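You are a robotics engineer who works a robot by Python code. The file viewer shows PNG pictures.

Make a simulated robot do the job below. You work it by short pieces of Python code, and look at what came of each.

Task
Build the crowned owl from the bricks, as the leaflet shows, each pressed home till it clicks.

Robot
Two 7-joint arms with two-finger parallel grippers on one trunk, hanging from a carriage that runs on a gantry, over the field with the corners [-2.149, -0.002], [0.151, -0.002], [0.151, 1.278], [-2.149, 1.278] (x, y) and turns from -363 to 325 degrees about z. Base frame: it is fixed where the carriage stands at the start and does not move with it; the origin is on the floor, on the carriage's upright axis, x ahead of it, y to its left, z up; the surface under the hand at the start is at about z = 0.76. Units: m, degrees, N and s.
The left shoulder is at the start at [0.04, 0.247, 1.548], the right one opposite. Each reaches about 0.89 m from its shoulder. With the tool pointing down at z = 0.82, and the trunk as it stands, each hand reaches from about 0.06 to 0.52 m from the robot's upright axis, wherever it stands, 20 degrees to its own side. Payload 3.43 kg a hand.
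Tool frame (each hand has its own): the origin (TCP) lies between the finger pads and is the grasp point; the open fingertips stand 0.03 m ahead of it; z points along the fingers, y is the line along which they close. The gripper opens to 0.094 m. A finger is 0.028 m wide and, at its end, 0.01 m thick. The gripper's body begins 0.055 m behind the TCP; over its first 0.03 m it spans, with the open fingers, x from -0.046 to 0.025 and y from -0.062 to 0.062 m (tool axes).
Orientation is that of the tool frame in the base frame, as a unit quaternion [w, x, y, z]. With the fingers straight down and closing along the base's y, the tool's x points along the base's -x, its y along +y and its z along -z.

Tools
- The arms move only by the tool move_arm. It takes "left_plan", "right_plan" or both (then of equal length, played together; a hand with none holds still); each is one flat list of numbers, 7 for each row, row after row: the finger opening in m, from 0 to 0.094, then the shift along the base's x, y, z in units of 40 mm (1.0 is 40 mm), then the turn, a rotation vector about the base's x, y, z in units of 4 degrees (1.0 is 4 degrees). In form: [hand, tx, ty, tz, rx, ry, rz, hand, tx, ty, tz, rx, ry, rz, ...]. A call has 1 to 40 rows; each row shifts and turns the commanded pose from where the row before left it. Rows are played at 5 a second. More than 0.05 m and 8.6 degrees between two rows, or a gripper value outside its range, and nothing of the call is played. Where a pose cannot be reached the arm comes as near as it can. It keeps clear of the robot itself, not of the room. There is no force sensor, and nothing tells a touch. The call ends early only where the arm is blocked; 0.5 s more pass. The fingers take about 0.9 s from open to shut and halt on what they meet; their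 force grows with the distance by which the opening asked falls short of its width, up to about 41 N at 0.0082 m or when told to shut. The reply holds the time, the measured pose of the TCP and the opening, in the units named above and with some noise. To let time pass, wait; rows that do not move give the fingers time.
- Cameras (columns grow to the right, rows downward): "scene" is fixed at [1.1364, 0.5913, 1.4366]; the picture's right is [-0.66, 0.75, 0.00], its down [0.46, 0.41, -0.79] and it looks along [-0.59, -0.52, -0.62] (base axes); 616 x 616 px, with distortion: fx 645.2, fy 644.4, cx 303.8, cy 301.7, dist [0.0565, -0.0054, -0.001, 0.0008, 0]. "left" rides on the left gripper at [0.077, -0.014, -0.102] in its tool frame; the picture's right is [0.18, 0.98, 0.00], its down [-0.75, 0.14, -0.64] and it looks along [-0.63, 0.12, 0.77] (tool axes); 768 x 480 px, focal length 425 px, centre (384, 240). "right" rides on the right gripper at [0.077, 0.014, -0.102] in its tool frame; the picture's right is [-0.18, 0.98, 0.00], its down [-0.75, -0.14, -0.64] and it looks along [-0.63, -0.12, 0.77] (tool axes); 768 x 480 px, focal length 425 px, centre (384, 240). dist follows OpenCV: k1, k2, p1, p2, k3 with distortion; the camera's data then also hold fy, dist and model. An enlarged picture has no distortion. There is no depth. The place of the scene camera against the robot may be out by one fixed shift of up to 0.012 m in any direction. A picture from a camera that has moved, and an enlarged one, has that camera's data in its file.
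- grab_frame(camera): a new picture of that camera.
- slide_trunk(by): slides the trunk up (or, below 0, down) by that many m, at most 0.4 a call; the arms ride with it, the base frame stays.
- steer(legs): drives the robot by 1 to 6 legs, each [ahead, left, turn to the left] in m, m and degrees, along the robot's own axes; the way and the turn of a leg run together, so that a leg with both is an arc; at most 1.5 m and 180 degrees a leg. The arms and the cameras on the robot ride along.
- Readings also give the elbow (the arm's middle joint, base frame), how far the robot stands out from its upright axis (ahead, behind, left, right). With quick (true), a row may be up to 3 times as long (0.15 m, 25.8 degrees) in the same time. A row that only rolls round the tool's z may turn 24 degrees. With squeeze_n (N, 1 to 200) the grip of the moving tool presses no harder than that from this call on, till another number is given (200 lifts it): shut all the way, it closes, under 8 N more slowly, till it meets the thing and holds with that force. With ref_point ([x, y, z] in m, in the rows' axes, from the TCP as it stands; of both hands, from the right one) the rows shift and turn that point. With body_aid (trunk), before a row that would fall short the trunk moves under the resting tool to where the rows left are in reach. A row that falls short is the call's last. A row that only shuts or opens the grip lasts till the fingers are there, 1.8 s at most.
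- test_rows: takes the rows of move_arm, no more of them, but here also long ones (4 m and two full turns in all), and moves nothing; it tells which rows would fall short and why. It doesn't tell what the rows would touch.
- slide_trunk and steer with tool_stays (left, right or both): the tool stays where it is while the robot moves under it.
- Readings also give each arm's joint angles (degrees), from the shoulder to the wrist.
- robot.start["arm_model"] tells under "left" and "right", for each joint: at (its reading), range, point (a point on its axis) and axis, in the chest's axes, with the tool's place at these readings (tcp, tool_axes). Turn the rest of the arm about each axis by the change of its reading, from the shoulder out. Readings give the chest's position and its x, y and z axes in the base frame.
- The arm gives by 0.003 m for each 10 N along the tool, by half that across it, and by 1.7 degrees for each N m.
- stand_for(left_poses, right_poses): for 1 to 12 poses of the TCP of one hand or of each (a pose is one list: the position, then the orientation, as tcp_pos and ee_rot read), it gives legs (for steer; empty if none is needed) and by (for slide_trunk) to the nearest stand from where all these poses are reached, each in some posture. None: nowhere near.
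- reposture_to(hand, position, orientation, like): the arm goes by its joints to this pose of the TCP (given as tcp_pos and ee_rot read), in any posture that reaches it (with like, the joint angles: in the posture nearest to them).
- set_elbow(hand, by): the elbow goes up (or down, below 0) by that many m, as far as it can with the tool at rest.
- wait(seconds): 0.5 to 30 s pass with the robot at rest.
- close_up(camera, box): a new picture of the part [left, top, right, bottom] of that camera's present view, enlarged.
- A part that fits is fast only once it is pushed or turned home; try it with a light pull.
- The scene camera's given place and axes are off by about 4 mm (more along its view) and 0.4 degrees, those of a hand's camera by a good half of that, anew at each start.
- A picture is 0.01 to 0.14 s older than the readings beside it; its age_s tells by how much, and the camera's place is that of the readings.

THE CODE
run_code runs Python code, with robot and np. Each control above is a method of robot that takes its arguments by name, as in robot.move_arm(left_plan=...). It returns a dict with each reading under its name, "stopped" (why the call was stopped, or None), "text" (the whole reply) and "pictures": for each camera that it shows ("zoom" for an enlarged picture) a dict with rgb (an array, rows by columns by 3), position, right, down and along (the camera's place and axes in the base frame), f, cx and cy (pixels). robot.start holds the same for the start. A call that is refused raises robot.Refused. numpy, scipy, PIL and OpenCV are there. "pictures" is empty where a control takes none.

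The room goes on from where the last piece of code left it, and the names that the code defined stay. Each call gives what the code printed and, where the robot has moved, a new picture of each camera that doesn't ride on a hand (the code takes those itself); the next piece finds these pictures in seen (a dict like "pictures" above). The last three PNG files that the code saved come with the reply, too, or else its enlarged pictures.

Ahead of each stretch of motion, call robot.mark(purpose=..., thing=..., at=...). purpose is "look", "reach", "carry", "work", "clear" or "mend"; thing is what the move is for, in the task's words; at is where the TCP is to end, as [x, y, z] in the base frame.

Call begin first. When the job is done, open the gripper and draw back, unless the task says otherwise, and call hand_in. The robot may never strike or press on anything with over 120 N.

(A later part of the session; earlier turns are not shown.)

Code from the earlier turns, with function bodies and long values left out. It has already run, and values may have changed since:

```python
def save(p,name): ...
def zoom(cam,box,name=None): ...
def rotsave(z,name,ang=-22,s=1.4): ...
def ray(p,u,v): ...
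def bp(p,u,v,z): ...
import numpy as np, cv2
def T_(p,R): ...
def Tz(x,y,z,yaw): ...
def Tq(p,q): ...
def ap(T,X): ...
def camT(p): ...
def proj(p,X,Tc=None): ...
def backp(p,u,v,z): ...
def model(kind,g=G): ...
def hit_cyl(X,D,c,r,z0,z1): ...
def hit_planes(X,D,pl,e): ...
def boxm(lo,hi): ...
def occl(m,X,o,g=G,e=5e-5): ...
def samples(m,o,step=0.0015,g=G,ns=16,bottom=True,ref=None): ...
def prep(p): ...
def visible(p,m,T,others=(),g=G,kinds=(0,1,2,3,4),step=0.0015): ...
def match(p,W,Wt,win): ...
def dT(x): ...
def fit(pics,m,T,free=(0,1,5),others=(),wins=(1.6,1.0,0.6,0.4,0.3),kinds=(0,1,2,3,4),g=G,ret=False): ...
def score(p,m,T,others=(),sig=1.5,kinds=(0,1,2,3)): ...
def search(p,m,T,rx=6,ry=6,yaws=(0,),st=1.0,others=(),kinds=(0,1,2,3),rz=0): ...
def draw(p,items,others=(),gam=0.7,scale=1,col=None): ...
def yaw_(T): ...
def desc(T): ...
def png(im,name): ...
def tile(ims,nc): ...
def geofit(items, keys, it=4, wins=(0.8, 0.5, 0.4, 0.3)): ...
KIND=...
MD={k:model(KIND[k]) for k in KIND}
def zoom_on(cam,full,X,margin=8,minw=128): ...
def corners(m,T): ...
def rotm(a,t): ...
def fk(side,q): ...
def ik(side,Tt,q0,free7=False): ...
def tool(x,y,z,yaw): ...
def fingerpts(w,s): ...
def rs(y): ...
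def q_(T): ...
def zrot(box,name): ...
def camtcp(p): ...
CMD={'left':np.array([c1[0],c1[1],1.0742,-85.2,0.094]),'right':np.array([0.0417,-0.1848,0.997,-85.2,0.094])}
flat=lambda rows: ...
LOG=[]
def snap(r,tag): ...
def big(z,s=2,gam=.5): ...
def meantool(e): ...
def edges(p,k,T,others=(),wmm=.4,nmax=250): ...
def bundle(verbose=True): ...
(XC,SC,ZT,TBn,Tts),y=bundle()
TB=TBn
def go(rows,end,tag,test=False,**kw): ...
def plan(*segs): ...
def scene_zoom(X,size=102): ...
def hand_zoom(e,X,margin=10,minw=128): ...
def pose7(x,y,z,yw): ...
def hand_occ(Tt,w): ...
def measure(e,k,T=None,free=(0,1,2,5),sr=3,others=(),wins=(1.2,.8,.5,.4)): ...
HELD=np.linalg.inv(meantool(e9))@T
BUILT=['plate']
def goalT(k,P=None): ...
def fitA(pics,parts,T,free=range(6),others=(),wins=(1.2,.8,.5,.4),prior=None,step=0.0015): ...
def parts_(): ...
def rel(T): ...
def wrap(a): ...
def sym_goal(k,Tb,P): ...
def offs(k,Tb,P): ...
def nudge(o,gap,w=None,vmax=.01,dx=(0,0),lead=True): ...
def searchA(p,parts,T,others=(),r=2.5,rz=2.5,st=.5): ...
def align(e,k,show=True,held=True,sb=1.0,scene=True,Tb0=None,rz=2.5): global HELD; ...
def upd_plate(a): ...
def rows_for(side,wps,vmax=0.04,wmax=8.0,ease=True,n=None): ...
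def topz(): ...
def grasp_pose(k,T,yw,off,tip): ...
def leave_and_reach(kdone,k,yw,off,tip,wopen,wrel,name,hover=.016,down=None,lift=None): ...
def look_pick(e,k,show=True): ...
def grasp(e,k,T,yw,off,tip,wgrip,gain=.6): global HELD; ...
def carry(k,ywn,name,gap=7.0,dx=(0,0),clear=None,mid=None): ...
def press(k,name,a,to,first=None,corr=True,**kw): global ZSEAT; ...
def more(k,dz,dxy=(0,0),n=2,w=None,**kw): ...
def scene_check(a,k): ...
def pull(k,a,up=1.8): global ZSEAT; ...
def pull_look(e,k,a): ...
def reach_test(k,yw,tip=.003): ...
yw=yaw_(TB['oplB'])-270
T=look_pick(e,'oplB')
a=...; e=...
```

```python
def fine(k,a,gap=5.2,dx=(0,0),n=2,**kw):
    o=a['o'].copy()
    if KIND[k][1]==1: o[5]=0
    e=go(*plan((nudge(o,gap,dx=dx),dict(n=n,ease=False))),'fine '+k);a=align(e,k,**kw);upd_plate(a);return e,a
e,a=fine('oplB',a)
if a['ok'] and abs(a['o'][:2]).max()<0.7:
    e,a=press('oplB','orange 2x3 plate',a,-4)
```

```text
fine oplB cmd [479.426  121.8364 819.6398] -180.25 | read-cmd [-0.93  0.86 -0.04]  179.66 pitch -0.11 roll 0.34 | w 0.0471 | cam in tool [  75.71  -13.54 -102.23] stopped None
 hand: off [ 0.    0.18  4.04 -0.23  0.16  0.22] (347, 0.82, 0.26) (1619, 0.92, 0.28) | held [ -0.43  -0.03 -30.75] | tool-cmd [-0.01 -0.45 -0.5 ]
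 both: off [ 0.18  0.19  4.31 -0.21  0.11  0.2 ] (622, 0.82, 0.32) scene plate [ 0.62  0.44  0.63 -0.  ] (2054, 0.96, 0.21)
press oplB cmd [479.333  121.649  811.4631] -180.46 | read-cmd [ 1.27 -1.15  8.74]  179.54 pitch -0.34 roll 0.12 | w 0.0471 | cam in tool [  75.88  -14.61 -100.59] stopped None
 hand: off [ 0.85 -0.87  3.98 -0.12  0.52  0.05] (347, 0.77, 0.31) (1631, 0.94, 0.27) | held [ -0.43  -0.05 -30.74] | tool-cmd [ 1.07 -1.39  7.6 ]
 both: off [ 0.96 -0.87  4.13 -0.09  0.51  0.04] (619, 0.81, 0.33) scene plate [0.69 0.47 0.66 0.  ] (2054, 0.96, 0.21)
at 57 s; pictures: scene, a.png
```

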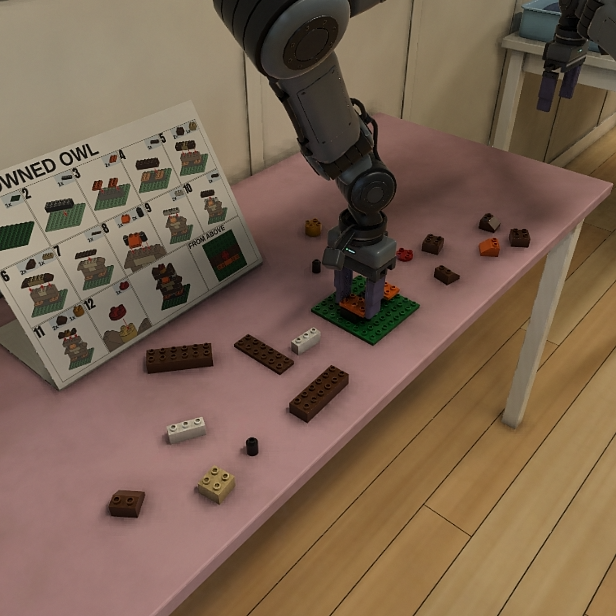

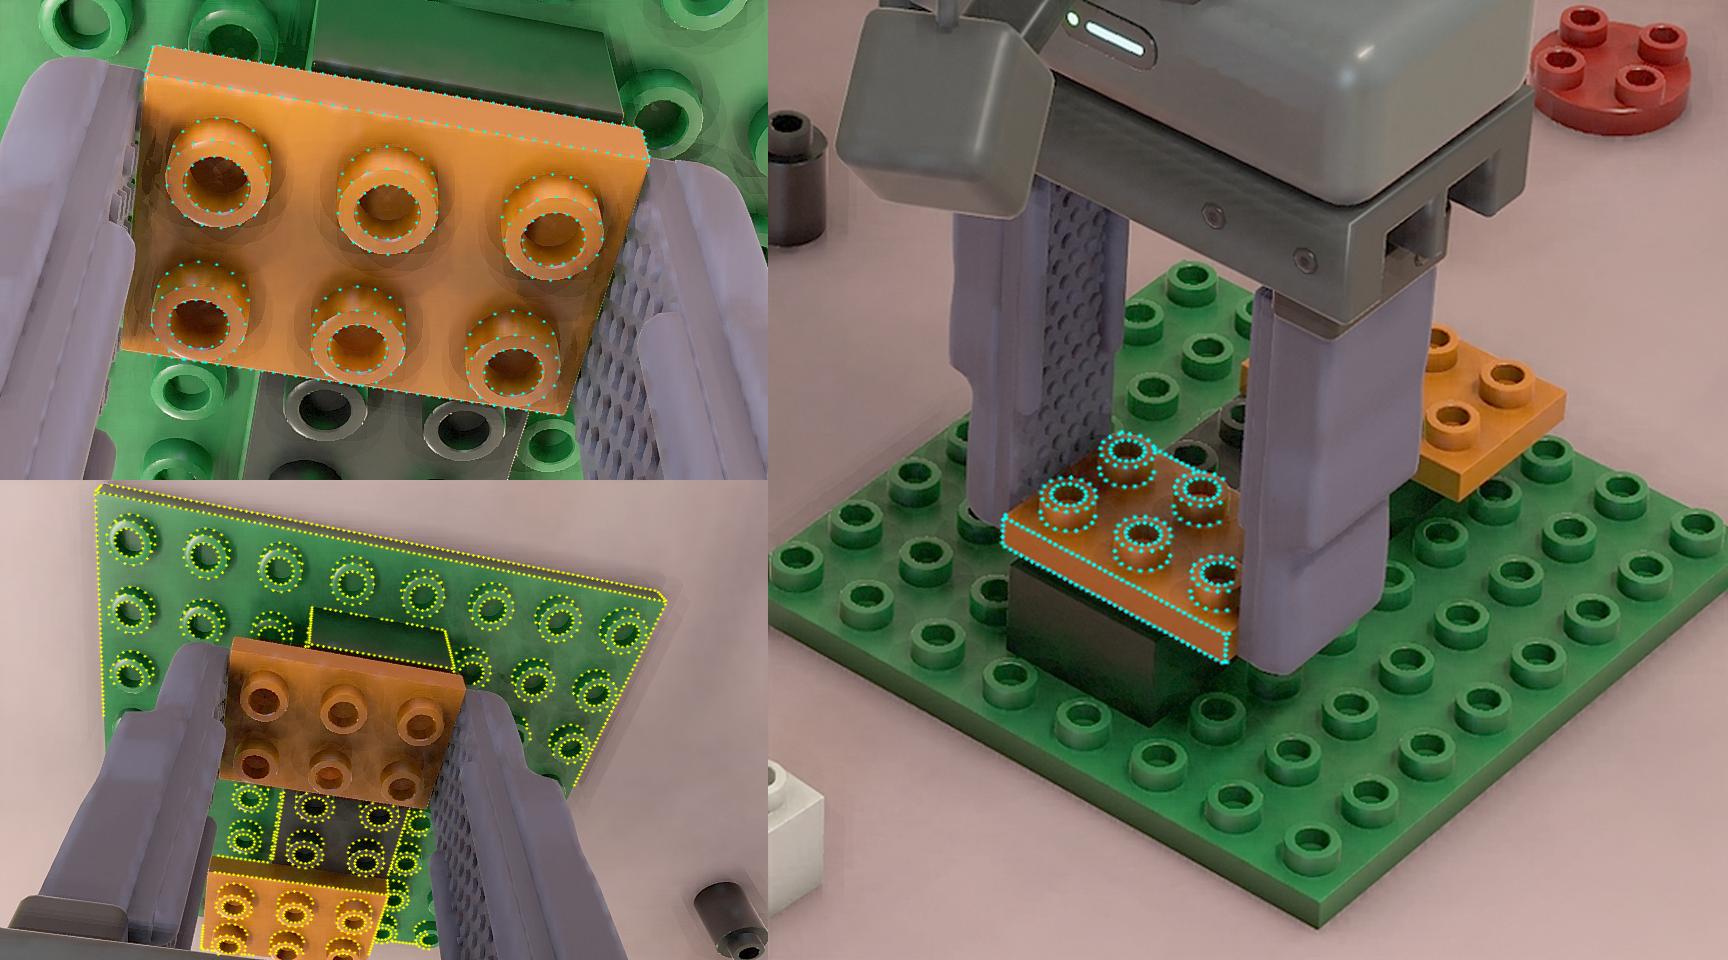

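```python
c=CMD['left'].copy()
e=go(*plan(([[c[0]-.0003,c[1]+.0003,c[2]+.0068,c[3],c[4]]],dict(n=2,ease=False)),([[c[0]-.0009,c[1]+.00087,c[2]+.0068,c[3],c[4]]],dict(n=2,ease=False))),'ease');a=align(e,'oplB');upd_plate(a);print(e['r']['clock'])
r=robot.wait(seconds=1.0);e=snap(r,'wait');a=align(e,'oplB');upd_plate(a);print(r['clock'])
```

```text
ease cmd [478.433  122.519  818.2631] -180.46 | read-cmd [ 1.67 -1.72  2.04]  179.66 pitch -0.11 roll 0.34 | w 0.0471 | cam in tool [  75.21  -14.55 -100.94] stopped None
 hand: off [ 0.6  -0.74  4.06 -0.25  0.26  0.19] (347, 0.83, 0.29) (1626, 0.94, 0.27) | held [ -0.44  -0.04 -30.71] | tool-cmd [ 1.56 -2.04  0.86]
 both: off [ 0.7  -0.75  4.2  -0.29  0.27  0.21] (622, 0.85, 0.32) scene plate [ 0.64  0.45  0.65 -0.  ] (2062, 0.96, 0.21)
57.7
wait cmd [478.433  122.519  818.2631] -180.46 | read-cmd [-0.23  0.38 -0.06]  179.66 pitch -0.11 roll 0.34 | w 0.0471 | cam in tool [  77.32  -11.85 -103.13] stopped None
 hand: off [-0.13  0.11  3.34 -0.21  0.24  0.1 ] (347, 0.81, 0.3) (1634, 0.94, 0.28) | held [ -0.43  -0.04 -30.71] | tool-cmd [ 0.79 -1.24  0.14]
 both: off [-0.04  0.09  3.48 -0.29  0.26  0.13] (622, 0.82, 0.31) scene plate [0.74 0.46 0.63 0.03] (2053, 0.96, 0.21)
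58.7
at 59 s; pictures: scene, a.png
```

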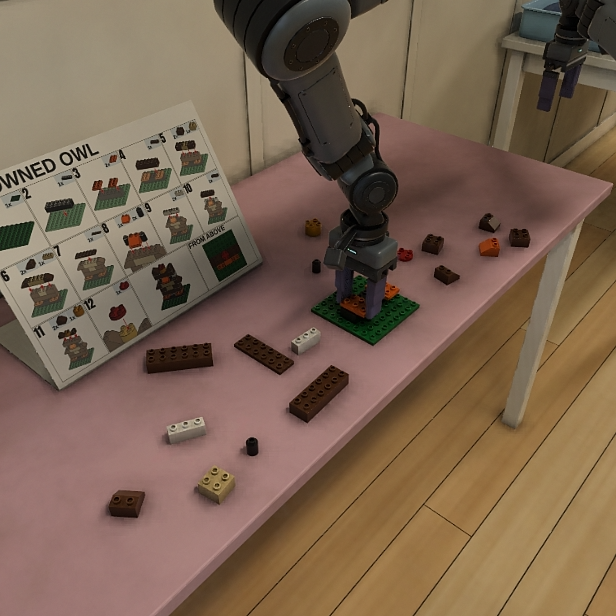

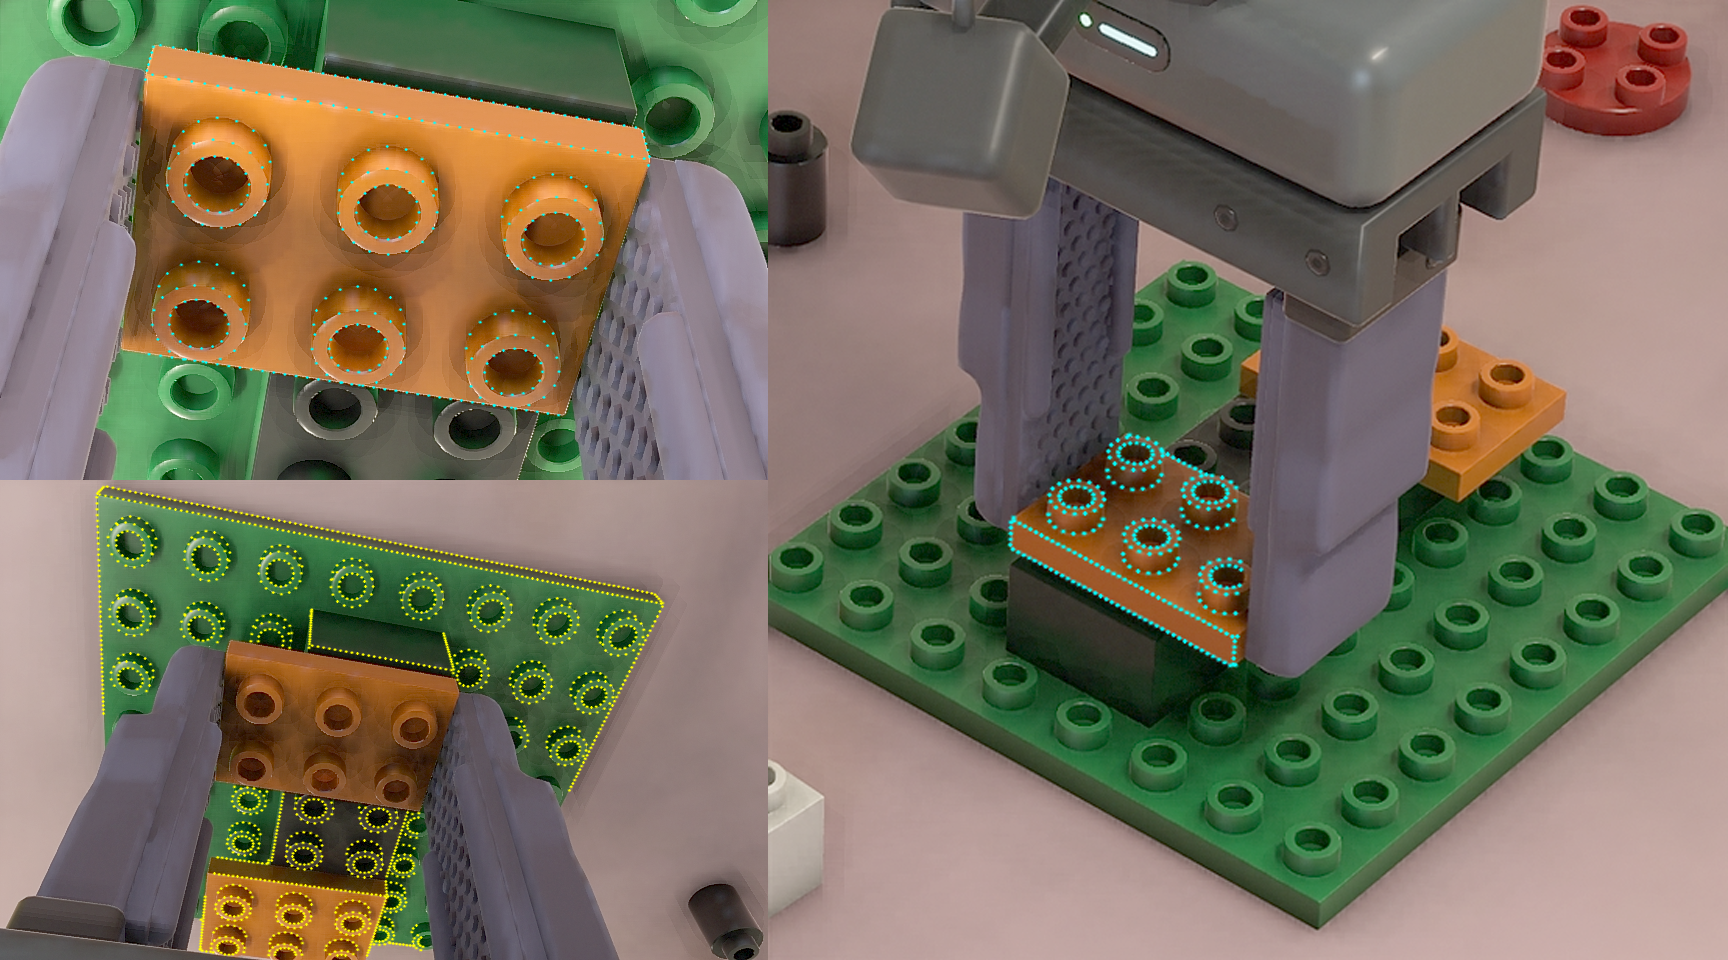

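```python
OFFS=np.array([0.85,-1.2,-0.2])*1e-3
def go(rows,end,tag,test=False,hold=2,**kw):
    rows=list(rows)
    if any(abs(v)>0 for v in rows[-1][1:]): rows+=[[rows[-1][0],0,0,0,0,0,0]]*hold
    if test:
        t=robot.test_rows(left_plan=flat(rows))['text']
        if 'every row' not in t: raise RuntimeError(t)
    r=robot.move_arm(left_plan=flat(rows),**kw);CMD['left']=np.array(end,float)
    if r['stopped']: print(r['text'])
    e=snap(r,tag);e['r']=r;return e
def upd_plate(a):
    Ps=a['Ps'].copy();o=SC[:3,3];d=Ps[:3,3]-o;Ps[:3,3]=o+d*(ZT-o[2])/d[2];Pn=Tz(Ps[0,3],Ps[1,3],ZT,yaw_(Ps))
    a['Tt']=Pn@np.linalg.inv(TB['plate'])@a['Tt'];TB['plate']=Pn
def seated(a): return a['ok'] and abs(a['oh'][2])<.5 and abs(a['oh'][:2]).max()<.5
e,a=more('oplB',-7.5,n=4)
if seated(a): e,a2=pull('oplB',a)
```

```text
more oplB cmd [478.433  122.519  810.7631] -180.46 | read-cmd [ 0.87 -0.82  5.24]  179.54 pitch 0.00 roll 0.34 | w 0.0471 | cam in tool [  75.68  -14.4  -101.69] stopped None
 hand: off [-0.13  0.07 -0.11 -0.22  0.23  0.05] (347, 0.8, 0.3) (1589, 0.92, 0.28) | held [ -0.41  -0.04 -30.74] | tool-cmd [ 0.89 -1.24  4.21]
 both: off [-0.04  0.06  0.01 -0.26  0.25  0.08] (586, 0.84, 0.29) scene plate [ 0.66  0.45  0.59 -0.  ] (2021, 0.96, 0.21)
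pull oplB cmd [478.433  122.519  816.9774] -180.46 | read-cmd [ 0.27 -0.22 -0.28]  179.66 pitch 0.00 roll 0.34 | w 0.0471 | cam in tool [  76.92  -13.75 -101.78] stopped None
 hand: off [-0.16  0.08 -0.1  -0.2   0.2   0.05] (347, 0.8, 0.31) (1581, 0.93, 0.3) | held [ -0.41  -0.04 -30.75] | tool-cmd [ 0.9  -1.22 -1.99]
 PULL: gap -0.10, build rose at the brick by 1.11 [0.24 0.54 1.12 0.05 0.02 0.07] (2021, 0.95, 0.2)
 scene alone: gap -0.02 {'n': 272, 'good': 0.87, 'med': 0.26}
at 61 s; pictures: scene, a.png, b.png
```

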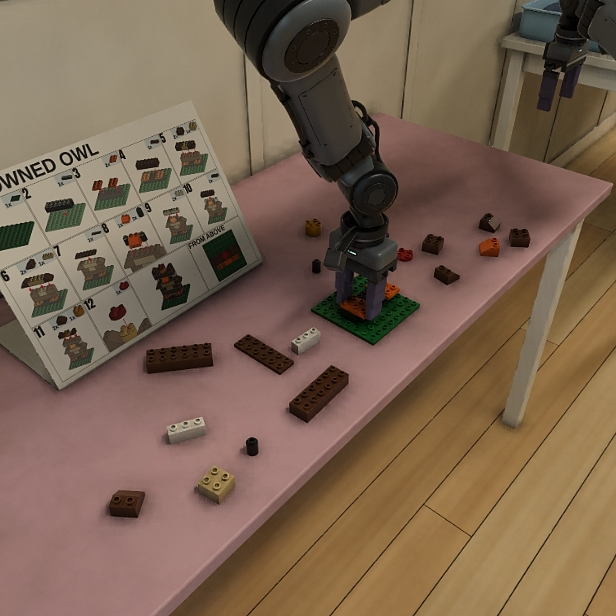

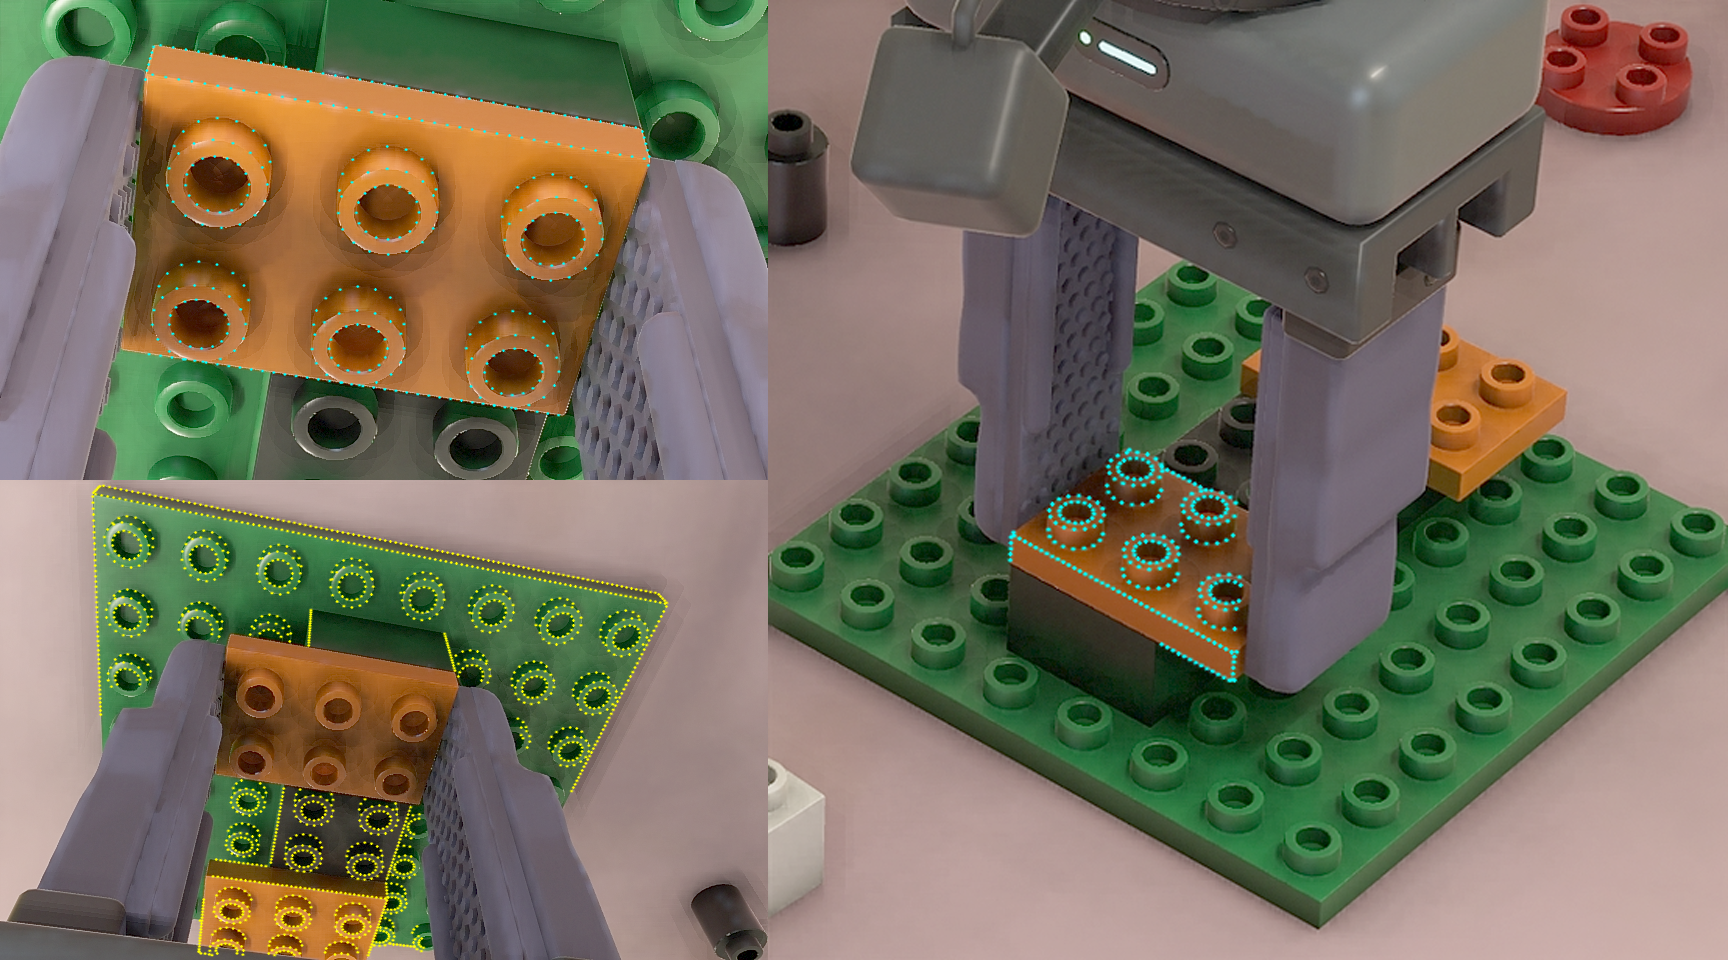

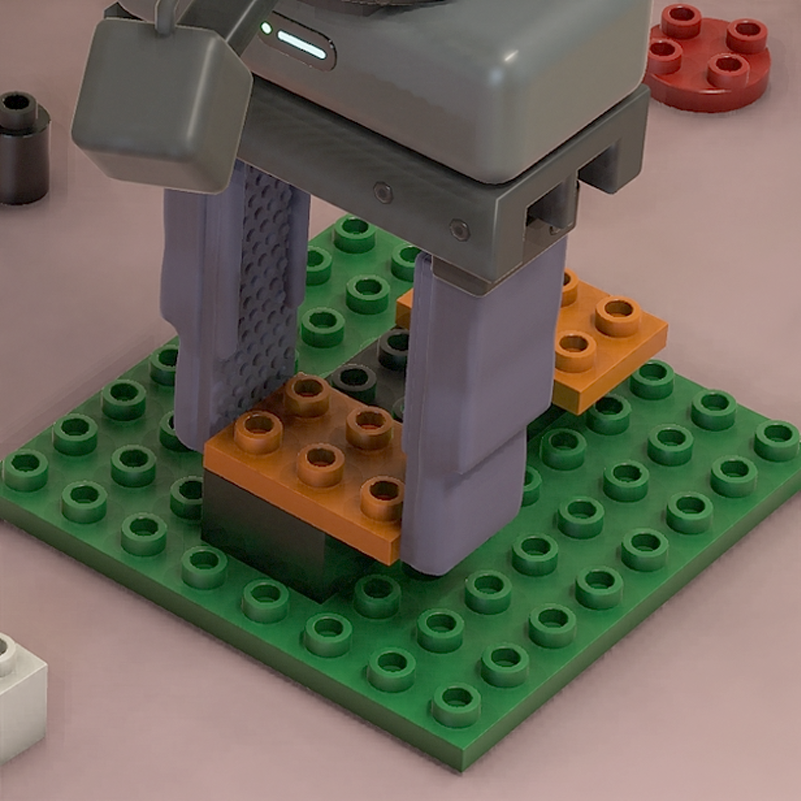

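```python
BUILT.append('oplB')
yw=yaw_(TB['b26A'])-180
e=leave_and_reach('orange 2x3 plate','b26A',yw,(0,0),.004,.048,.056,'brown 2x6 brick',down=ZSEAT,hover=.024)
T=look_pick(e,'b26A',show=False)
assert np.linalg.norm(T[:3,3]-TB['b26A'][:3,3])<.004
e=grasp(e,'b26A',T,yw,(0,0),.004,.025,gain=.9)
```

```text
over b26A cmd [649.1774 184.3449 816.7491] -177.47 | read-cmd [-0.18 -0.74  0.25]  -177.59 pitch -0.00 roll 0.23 | w 0.048 | cam in tool [  76.9   -14.78 -101.37] stopped None
[45.4, 88.2, -118.0, 106.2, -18.0, -16.6, 10.9] [0.729, 0.2622, 1.3475]
 seen xyz(mm) 648.50 185.53 759.69 yaw 2.45 pitch 0.00 roll 0.00 {'n': 696, 'good': 0.92, 'med': 0.24} | map diff [-0.62  1.21  0.94 -0.08] | in tool [  0.23  -1.68 -57.04]
grip b26A cmd [648.7796 185.7977 793.7087] -177.49 | read-cmd [ 1.22 -1.4   0.49]  -177.59 pitch -0.00 roll 0.23 | w 0.0305 | cam in tool [  76.14  -15.81 -102.97] stopped None
 held xyz(mm) 0.57 -0.11 -35.67 yaw 180.00 pitch 0.02 roll 0.23 {'n': 600, 'good': 0.93, 'med': 0.22}
at 67 s; pictures: scene, a.png
```

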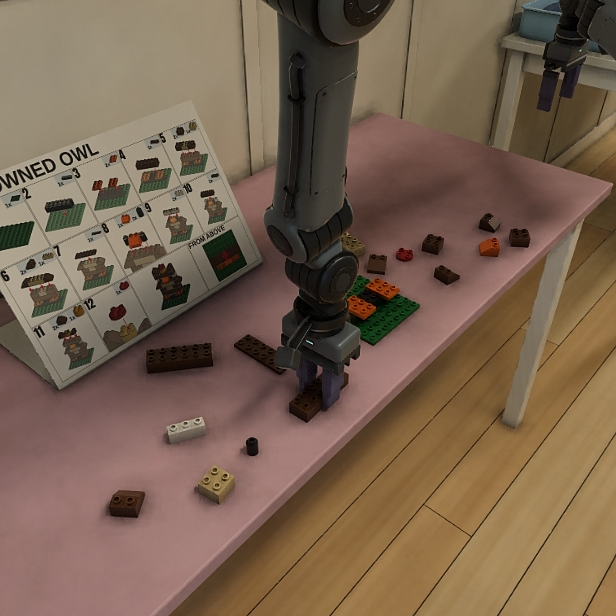

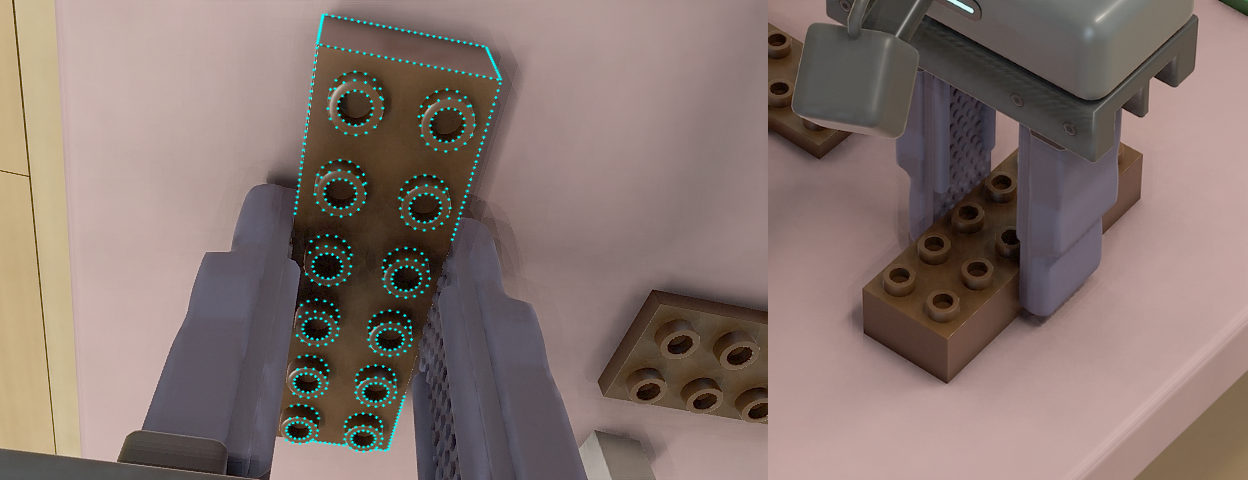

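```python
def box_pts(lo,hi,st=.006):
    ax=[np.linspace(a,b,max(2,int(np.ceil((b-a)/st))+1)) for a,b in zip(lo,hi)]
    return np.array(np.meshgrid(*ax)).reshape(3,-1).T
def hand_pts(w):
    o=[]
    for s in(-1,1):
        a,b=sorted([s*w/2,s*(w/2+.0105)]);o.append(box_pts([-.014,a,.008],[.014,b,.03],.004))
        a,b=sorted([s*w/2,s*(w/2+.016)]);o.append(box_pts([-.014,a,-.055],[.014,b,.008],.008))
    o.append(box_pts([-.046,-.062,-.085],[.025,.062,-.055],.015));return np.vstack(o)
def dist_to(k,T,W):
    m=MD[k];X=ap(np.linalg.inv(T),W);dz=X[:,2]-m['H']
    if 'r' in m: dxy=np.maximum(np.hypot(X[:,0],X[:,1])-m['r'],0)
    else: dxy=np.hypot(np.maximum(abs(X[:,0])-m['a'],0),np.maximum(abs(X[:,1])-m['b'],0))
    if KIND[k][0]=='slope': dz=dz+np.clip(X[:,0],0,m['a'])*.77
    d=np.hypot(dxy,np.maximum(np.maximum(dz,-X[:,2]),0))
    for c in m['studs']: d=np.minimum(d,np.hypot(np.maximum(np.hypot(X[:,0]-c[0],X[:,1]-c[1])-.0047,0),np.maximum(np.maximum(X[:,2]-m['H']-.0042,m['H']-X[:,2]),0)))
    return d.min()
def path_check(rows,held=None,skip=(),start=None):
    c=(CMD['left'] if start is None else start).copy();out=[]
    for r_ in rows:
        best=(1,'')
        for f in(.5,1):
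            q=c[:4]+f*np.array([r_[1]*.04,r_[2]*.04,r_[3]*.04,r_[6]*4]);Tt=tool(*(q[:3]+OFFS),q[3])
            W=ap(Tt,hand_pts(r_[0] if held is None else WHELD))
            if held: m=MD[held];W=np.vstack([W,ap(Tt@HELD,box_pts([-m['a'],-m['b'],0],[m['a'],m['b'],m['H']]))])
            for k in TB:
                if k==held or k in skip: continue
                T=goalT(k) if k in BUILT else TB[k]
                if np.linalg.norm(T[:2,3]-q[:2])>.19: continue
                best=min(best,(dist_to(k,T,W),k))
        c[:4]=q;out.append('%s:%.0f'%(best[1],best[0]*1e3) if best[0]<.02 else '-')
    return ' '.join(out)
def carry_rows(k,ywn,gap=6.5,dx=(0,0),w=None):
    c=CMD['left'].copy();w=c[4] if w is None else w;P=TB['plate']
    Tb=tool(0,0,0,ywn+yaw_(P))@HELD;g=sym_goal(k,Tb,P);dy=wrap(yaw_(g)-yaw_(Tb));yw=ywn+yaw_(P)+dy
    assert abs(dy)<12,dy
    hb=(tool(0,0,0,yw)@HELD)[:3,3];p=g[:3,3]-hb-OFFS;ph=p+P[:3,:3]@np.array([dx[0],dx[1],gap])*1e-3
    zf=ZT+.04-hb[2];zt=max(topz()+.012-hb[2],zf,ph[2]+.012)
    d=ph[:2]-c[:2];L=np.linalg.norm(d);u=d/L;dyw=yw-c[3]
    Ds=.06+max(MD[k]['a'],.03)+.012;back=L
    for s in np.linspace(0,L,60):
        if np.linalg.norm(c[:2]+u*s-P[:2,3])<Ds: back=L-s;break
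    wp=[[c[0],c[1],zf-.012,c[3],c[4]]]
    if L-back<.02: wp+=[[*(c[:2]+u*.004),zt-.004,c[3]+dyw*.25,w],[*(c[:2]+u*L*.5),zt+.008,c[3]+dyw*.65,w]]
    else: wp+=[[*(ph[:2]-u*back),zt+.004,c[3]+dyw*np.clip(1-back/L*.8,.5,.9),w]]
    wp+=[[*(ph[:2]-u*.002),zt,yw,w],[*ph,yw,w]]
    return plan((wp,dict(vmax=.04)))+(p,)
def carry(k,ywn,name,dry=False,**kw):
    global WHELD;WHELD=LOG[-1]['w']
    rows,end,p=carry_rows(k,ywn,**kw);print(path_check(rows,k))
    if dry: return print(robot.test_rows(left_plan=flat(rows))['text'])
    robot.mark(purpose='carry',thing=name,at=[float(v) for v in p])
    e=go(rows,end,k+' over place',test=True,hold=3);print(e['q'],e['r']['left_elbow'])
    a=align(e,k);upd_plate(a);return e,a
e,a=carry('b26A',-180,'brown 2x6 brick',w=.0218)
```

```text
- - - - oplB:18 oplB:17 oplB:15 oplB:7 oplB:2
b26A over place cmd [447.6558 114.4075 833.1225] -180.44 | read-cmd [-0.26 -0.31  1.88]  179.66 pitch -0.34 roll 0.12 | w 0.0302 | cam in tool [  75.61  -13.55 -101.28] stopped None
[54.1, 65.3, -114.3, 118.6, -40.3, -37.3, 40.8] [0.6856, 0.1495, 1.2774]
 hand: off [-1.11 -0.47  6.78  0.12  0.31 -0.02] (596, 0.9, 0.23) (1241, 0.94, 0.17) | held [  0.61  -0.07 -35.75] | tool-cmd [-0.06 -1.56  0.15]
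 both: off [-1.04 -0.49  6.86 -0.02  0.21  0.08] (1028, 0.89, 0.24) scene plate [1.15 1.14 1.11 0.09] (2310, 0.93, 0.21)
at 69 s; pictures: scene, a.png
```

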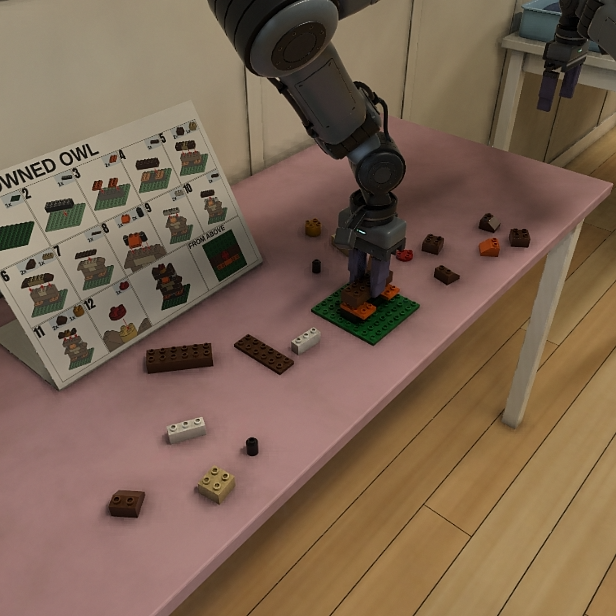

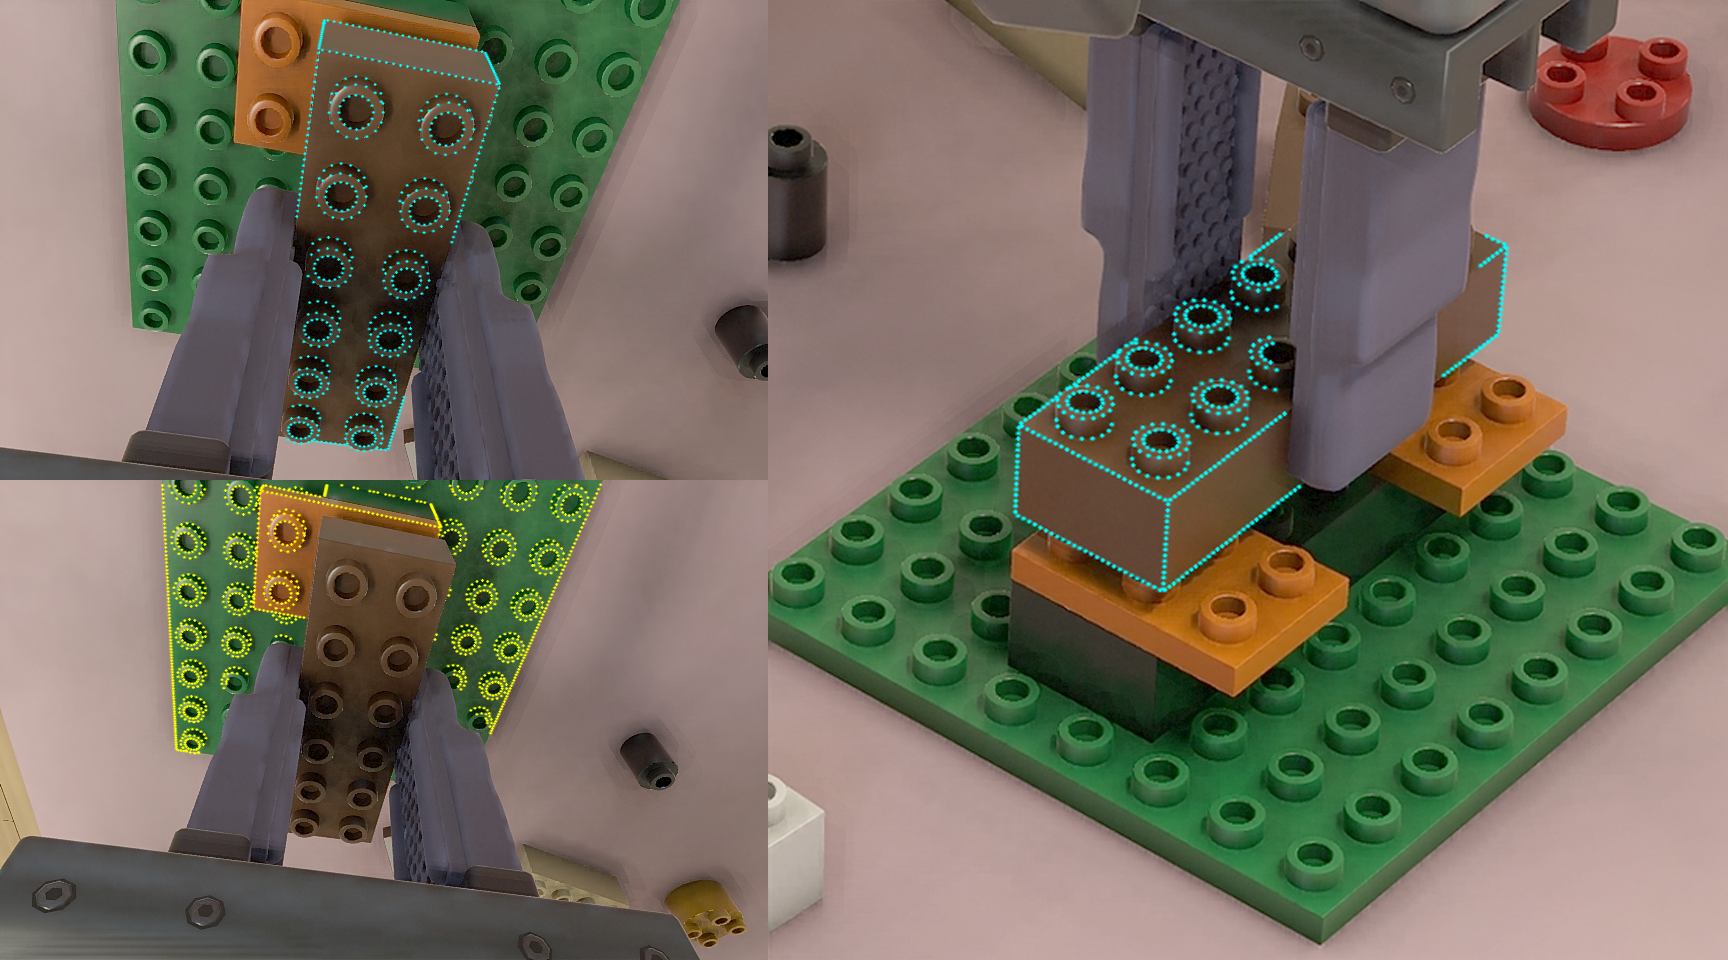

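```python
r=robot.wait(seconds=1.0);e=snap(r,'wait');a=align(e,'b26A',show=False);upd_plate(a);print(r['clock'],e['q']);png(np.zeros((8,8,3)),'a.png')
```

```text
wait cmd [447.6558 114.4075 833.1225] -180.44 | read-cmd [-0.16 -0.31  1.98]  179.66 pitch -0.34 roll 0.12 | w 0.0302 | cam in tool [  75.61  -13.55 -101.18] stopped None
 hand: off [-0.97 -0.49  6.84  0.09  0.29 -0.01] (596, 0.89, 0.22) (1241, 0.94, 0.18) | held [  0.62  -0.06 -35.75] | tool-cmd [ 0.1  -1.23  0.21]
 both: off [-0.92 -0.51  6.89 -0.04  0.21  0.07] (1029, 0.88, 0.24) scene plate [ 0.62  0.38  0.69 -0.01] (2303, 0.93, 0.21)
70.1 [54.1, 65.3, -114.3, 118.6, -40.3, -37.3, 40.8]
at 70 s; pictures: scene, a.png
```

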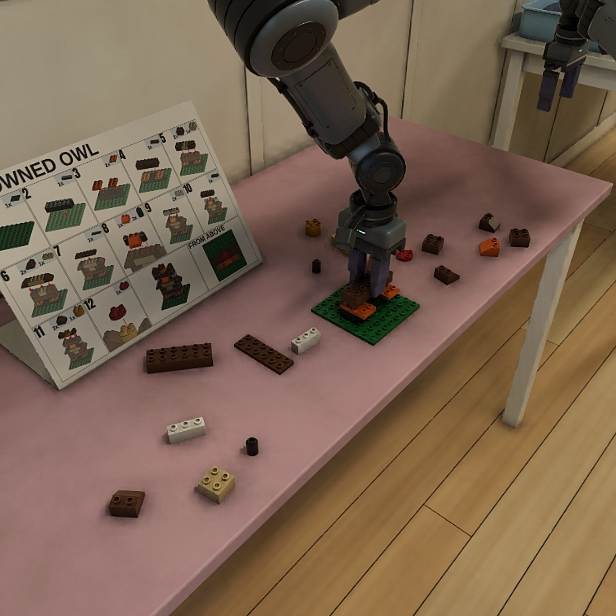

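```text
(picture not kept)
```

```python
def press(k,name,a,to,corr=True,**kw):
    o=a['o'].copy();c=CMD['left'].copy()
    if KIND[k][1]==1: o[5]=0
    if not corr: o[[0,1,5]]=0
    end=nudge(o,0)[0];robot.mark(purpose='work',thing=name,at=[float(v) for v in end[:3]])
    segs=[(nudge(o,min(o[2],5.4)),dict(n=1))] if abs(o[:2]).max()>.2 or o[2]>5.6 else []
    segs+=[(nudge(o,2.2),dict(n=2,ease=False)),(nudge(o,to),dict(n=3 if to<-5 else 2,ease=False))]
    e=go(*plan(*segs),'press '+k);a=align(e,k,**kw);upd_plate(a);return e,a
def finish(k,name,a,to,up=1.8,**kw):
    global e,a2
    if not a['ok']: print('FIT NOT OK');return a
    if abs(a['o'][:2]).max()>.6 or (KIND[k][1]>1 and abs(a['o'][5])>.7) or a['o'][2]>9:
        e,a=fine(k,a)
        if not a['ok'] or abs(a['o'][:2]).max()>.7: print('STILL OFF');return a
    e,a=press(k,name,a,to,**kw)
    if seated(a):
        if up: e,a2=pull(k,a,up)
    else: print('NOT SEATED')
    return a
a=finish('b26A','brown 2x6 brick',a,-9)
```

```text
fine b26A cmd [448.6043 114.9038 831.4573] -180.47 | read-cmd [ 0.3  -0.7  -0.26]  179.66 pitch -0.34 roll 0.12 | w 0.0302 | cam in tool [  75.71  -13.25 -102.18] stopped None
 hand: off [ 0.74 -0.3   5.12  0.1   0.28  0.  ] (596, 0.9, 0.23) (1266, 0.94, 0.2) | held [  0.6   -0.07 -35.74] | tool-cmd [ 0.75 -1.66  0.14]
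 both: off [ 0.77 -0.34  5.16 -0.04  0.21  0.08] (1029, 0.89, 0.24) scene plate [0.69 0.48 0.67 0.  ] (2289, 0.94, 0.21)
STILL OFF
at 71 s; pictures: scene, a.png
```

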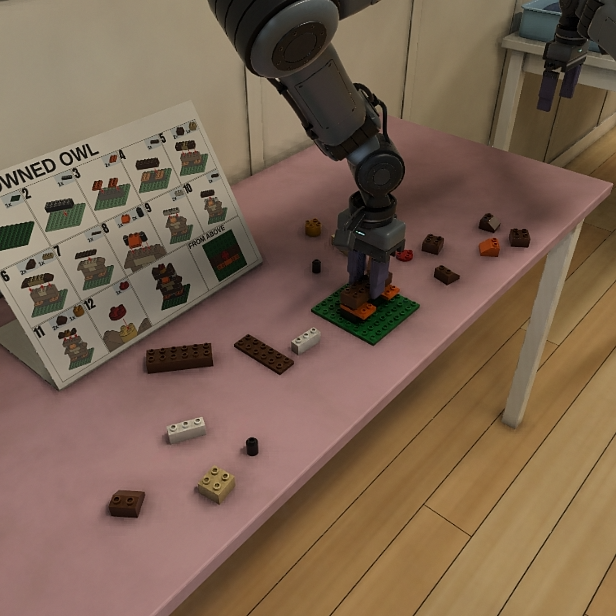

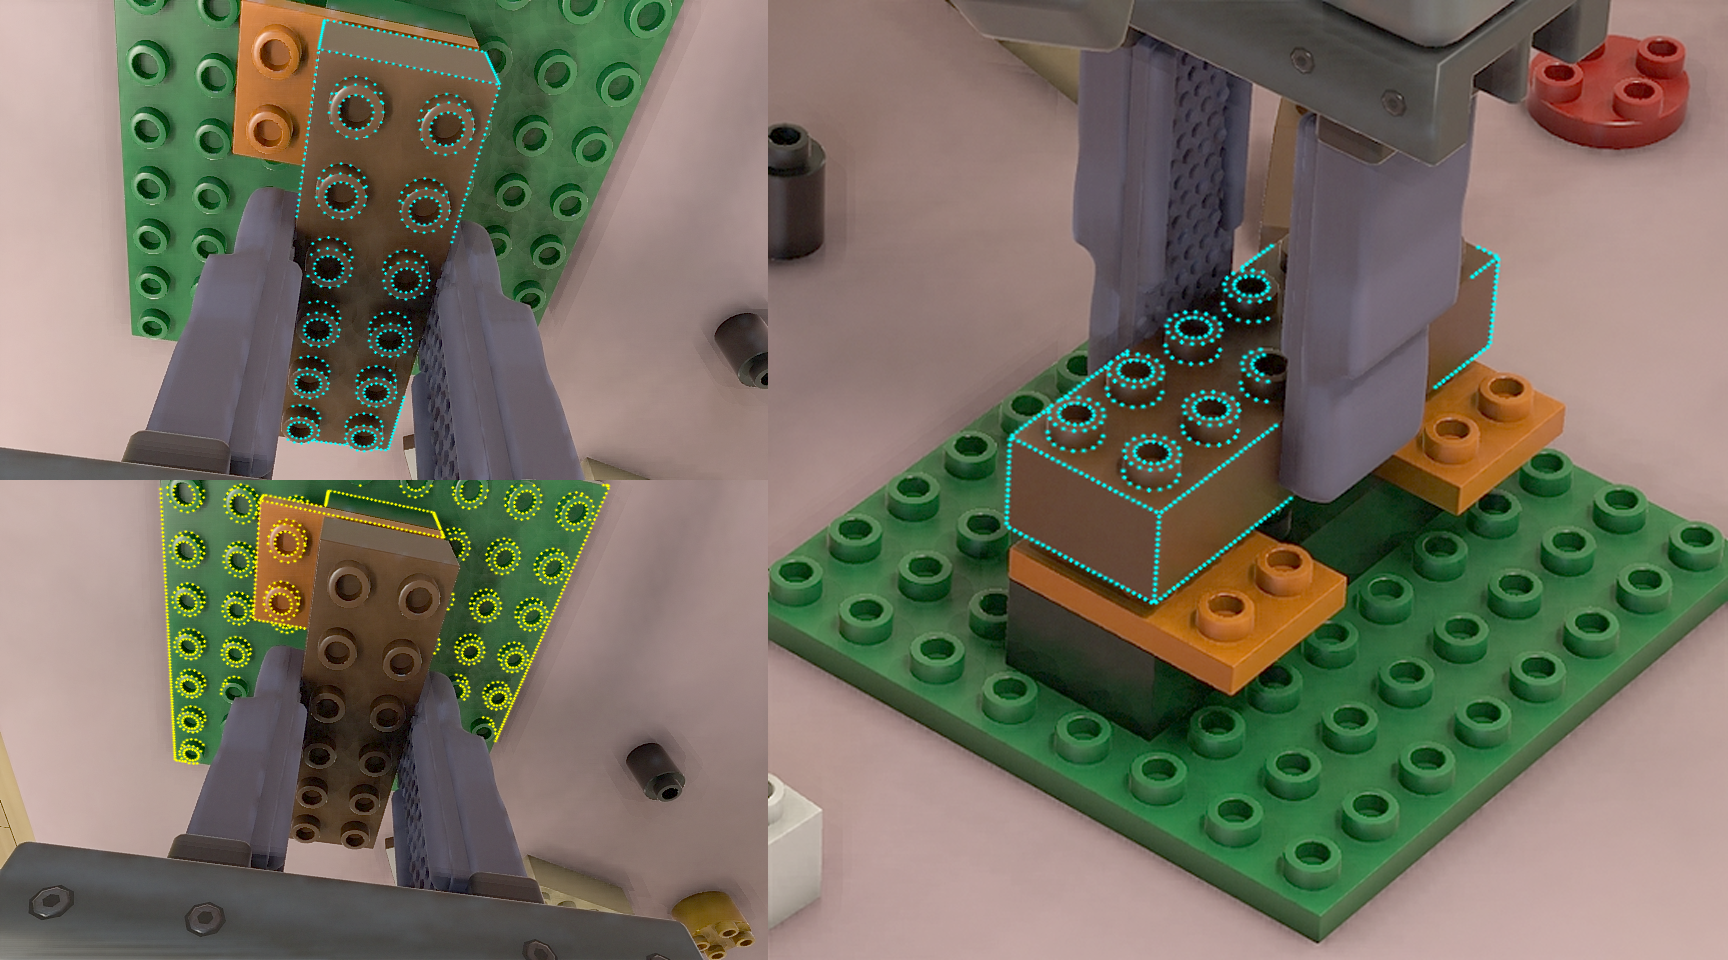

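```python
OFFS=np.array([0.8,-1.35,0.0])*1e-3
def oeff(a,trust=.75):
    o=a['o'].copy();d=(a['Tt'][:3,3]-CMD['left'][:3]-OFFS)@TB['plate'][:3,:3]*1e3
    o[:2]-=trust*d[:2];print(' momentary arm error',d.round(2),'-> correcting',o[:2].round(2));return o
a['o']=oeff(a,.5)
e,a=press('b26A','brown 2x6 brick',a,-9)
if seated(a): e,a2=pull('b26A',a)
```

```text
momentary arm error [-0.05 -0.31  0.14] -> correcting [ 0.78 -0.16]
press b26A cmd [447.8289 115.069  817.3193] -180.51 | read-cmd [ 1.37  0.33 10.48]  179.66 pitch -0.23 roll 0.12 | w 0.0302 | cam in tool [  74.22  -13.45 -100.82] stopped None
 hand: off [-0.02 -0.04 -0.06 -0.    0.14 -0.08] (597, 0.89, 0.22) (1272, 0.93, 0.18) | held [  0.61  -0.05 -35.7 ] | tool-cmd [ 0.72 -1.56  9.07]
 both: off [ 0.04 -0.08 -0.   -0.18  0.07 -0.  ] (965, 0.89, 0.23) scene plate [0.88 0.32 0.49 0.04] (2249, 0.93, 0.19)
pull b26A cmd [447.8289 115.069  828.1851] -180.51 | read-cmd [ 0.47 -1.07  0.31]  179.66 pitch -0.23 roll 0.12 | w 0.0302 | cam in tool [  76.71  -14.96 -101.24] stopped None
 hand: off [-0.01 -0.03 -0.01  0.    0.13 -0.05] (597, 0.91, 0.22) (1273, 0.93, 0.19) | held [  0.61  -0.06 -35.68] | tool-cmd [ 1.1  -1.57 -1.77]
 PULL: gap -0.01, build rose at the brick by 2.01 [ 0.4   0.28  2.01 -0.01  0.06  0.  ] (2241, 0.91, 0.18)
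 scene alone: gap -0.04 {'n': 377, 'good': 0.91, 'med': 0.22}
at 74 s; pictures: scene, a.png, b.png
```

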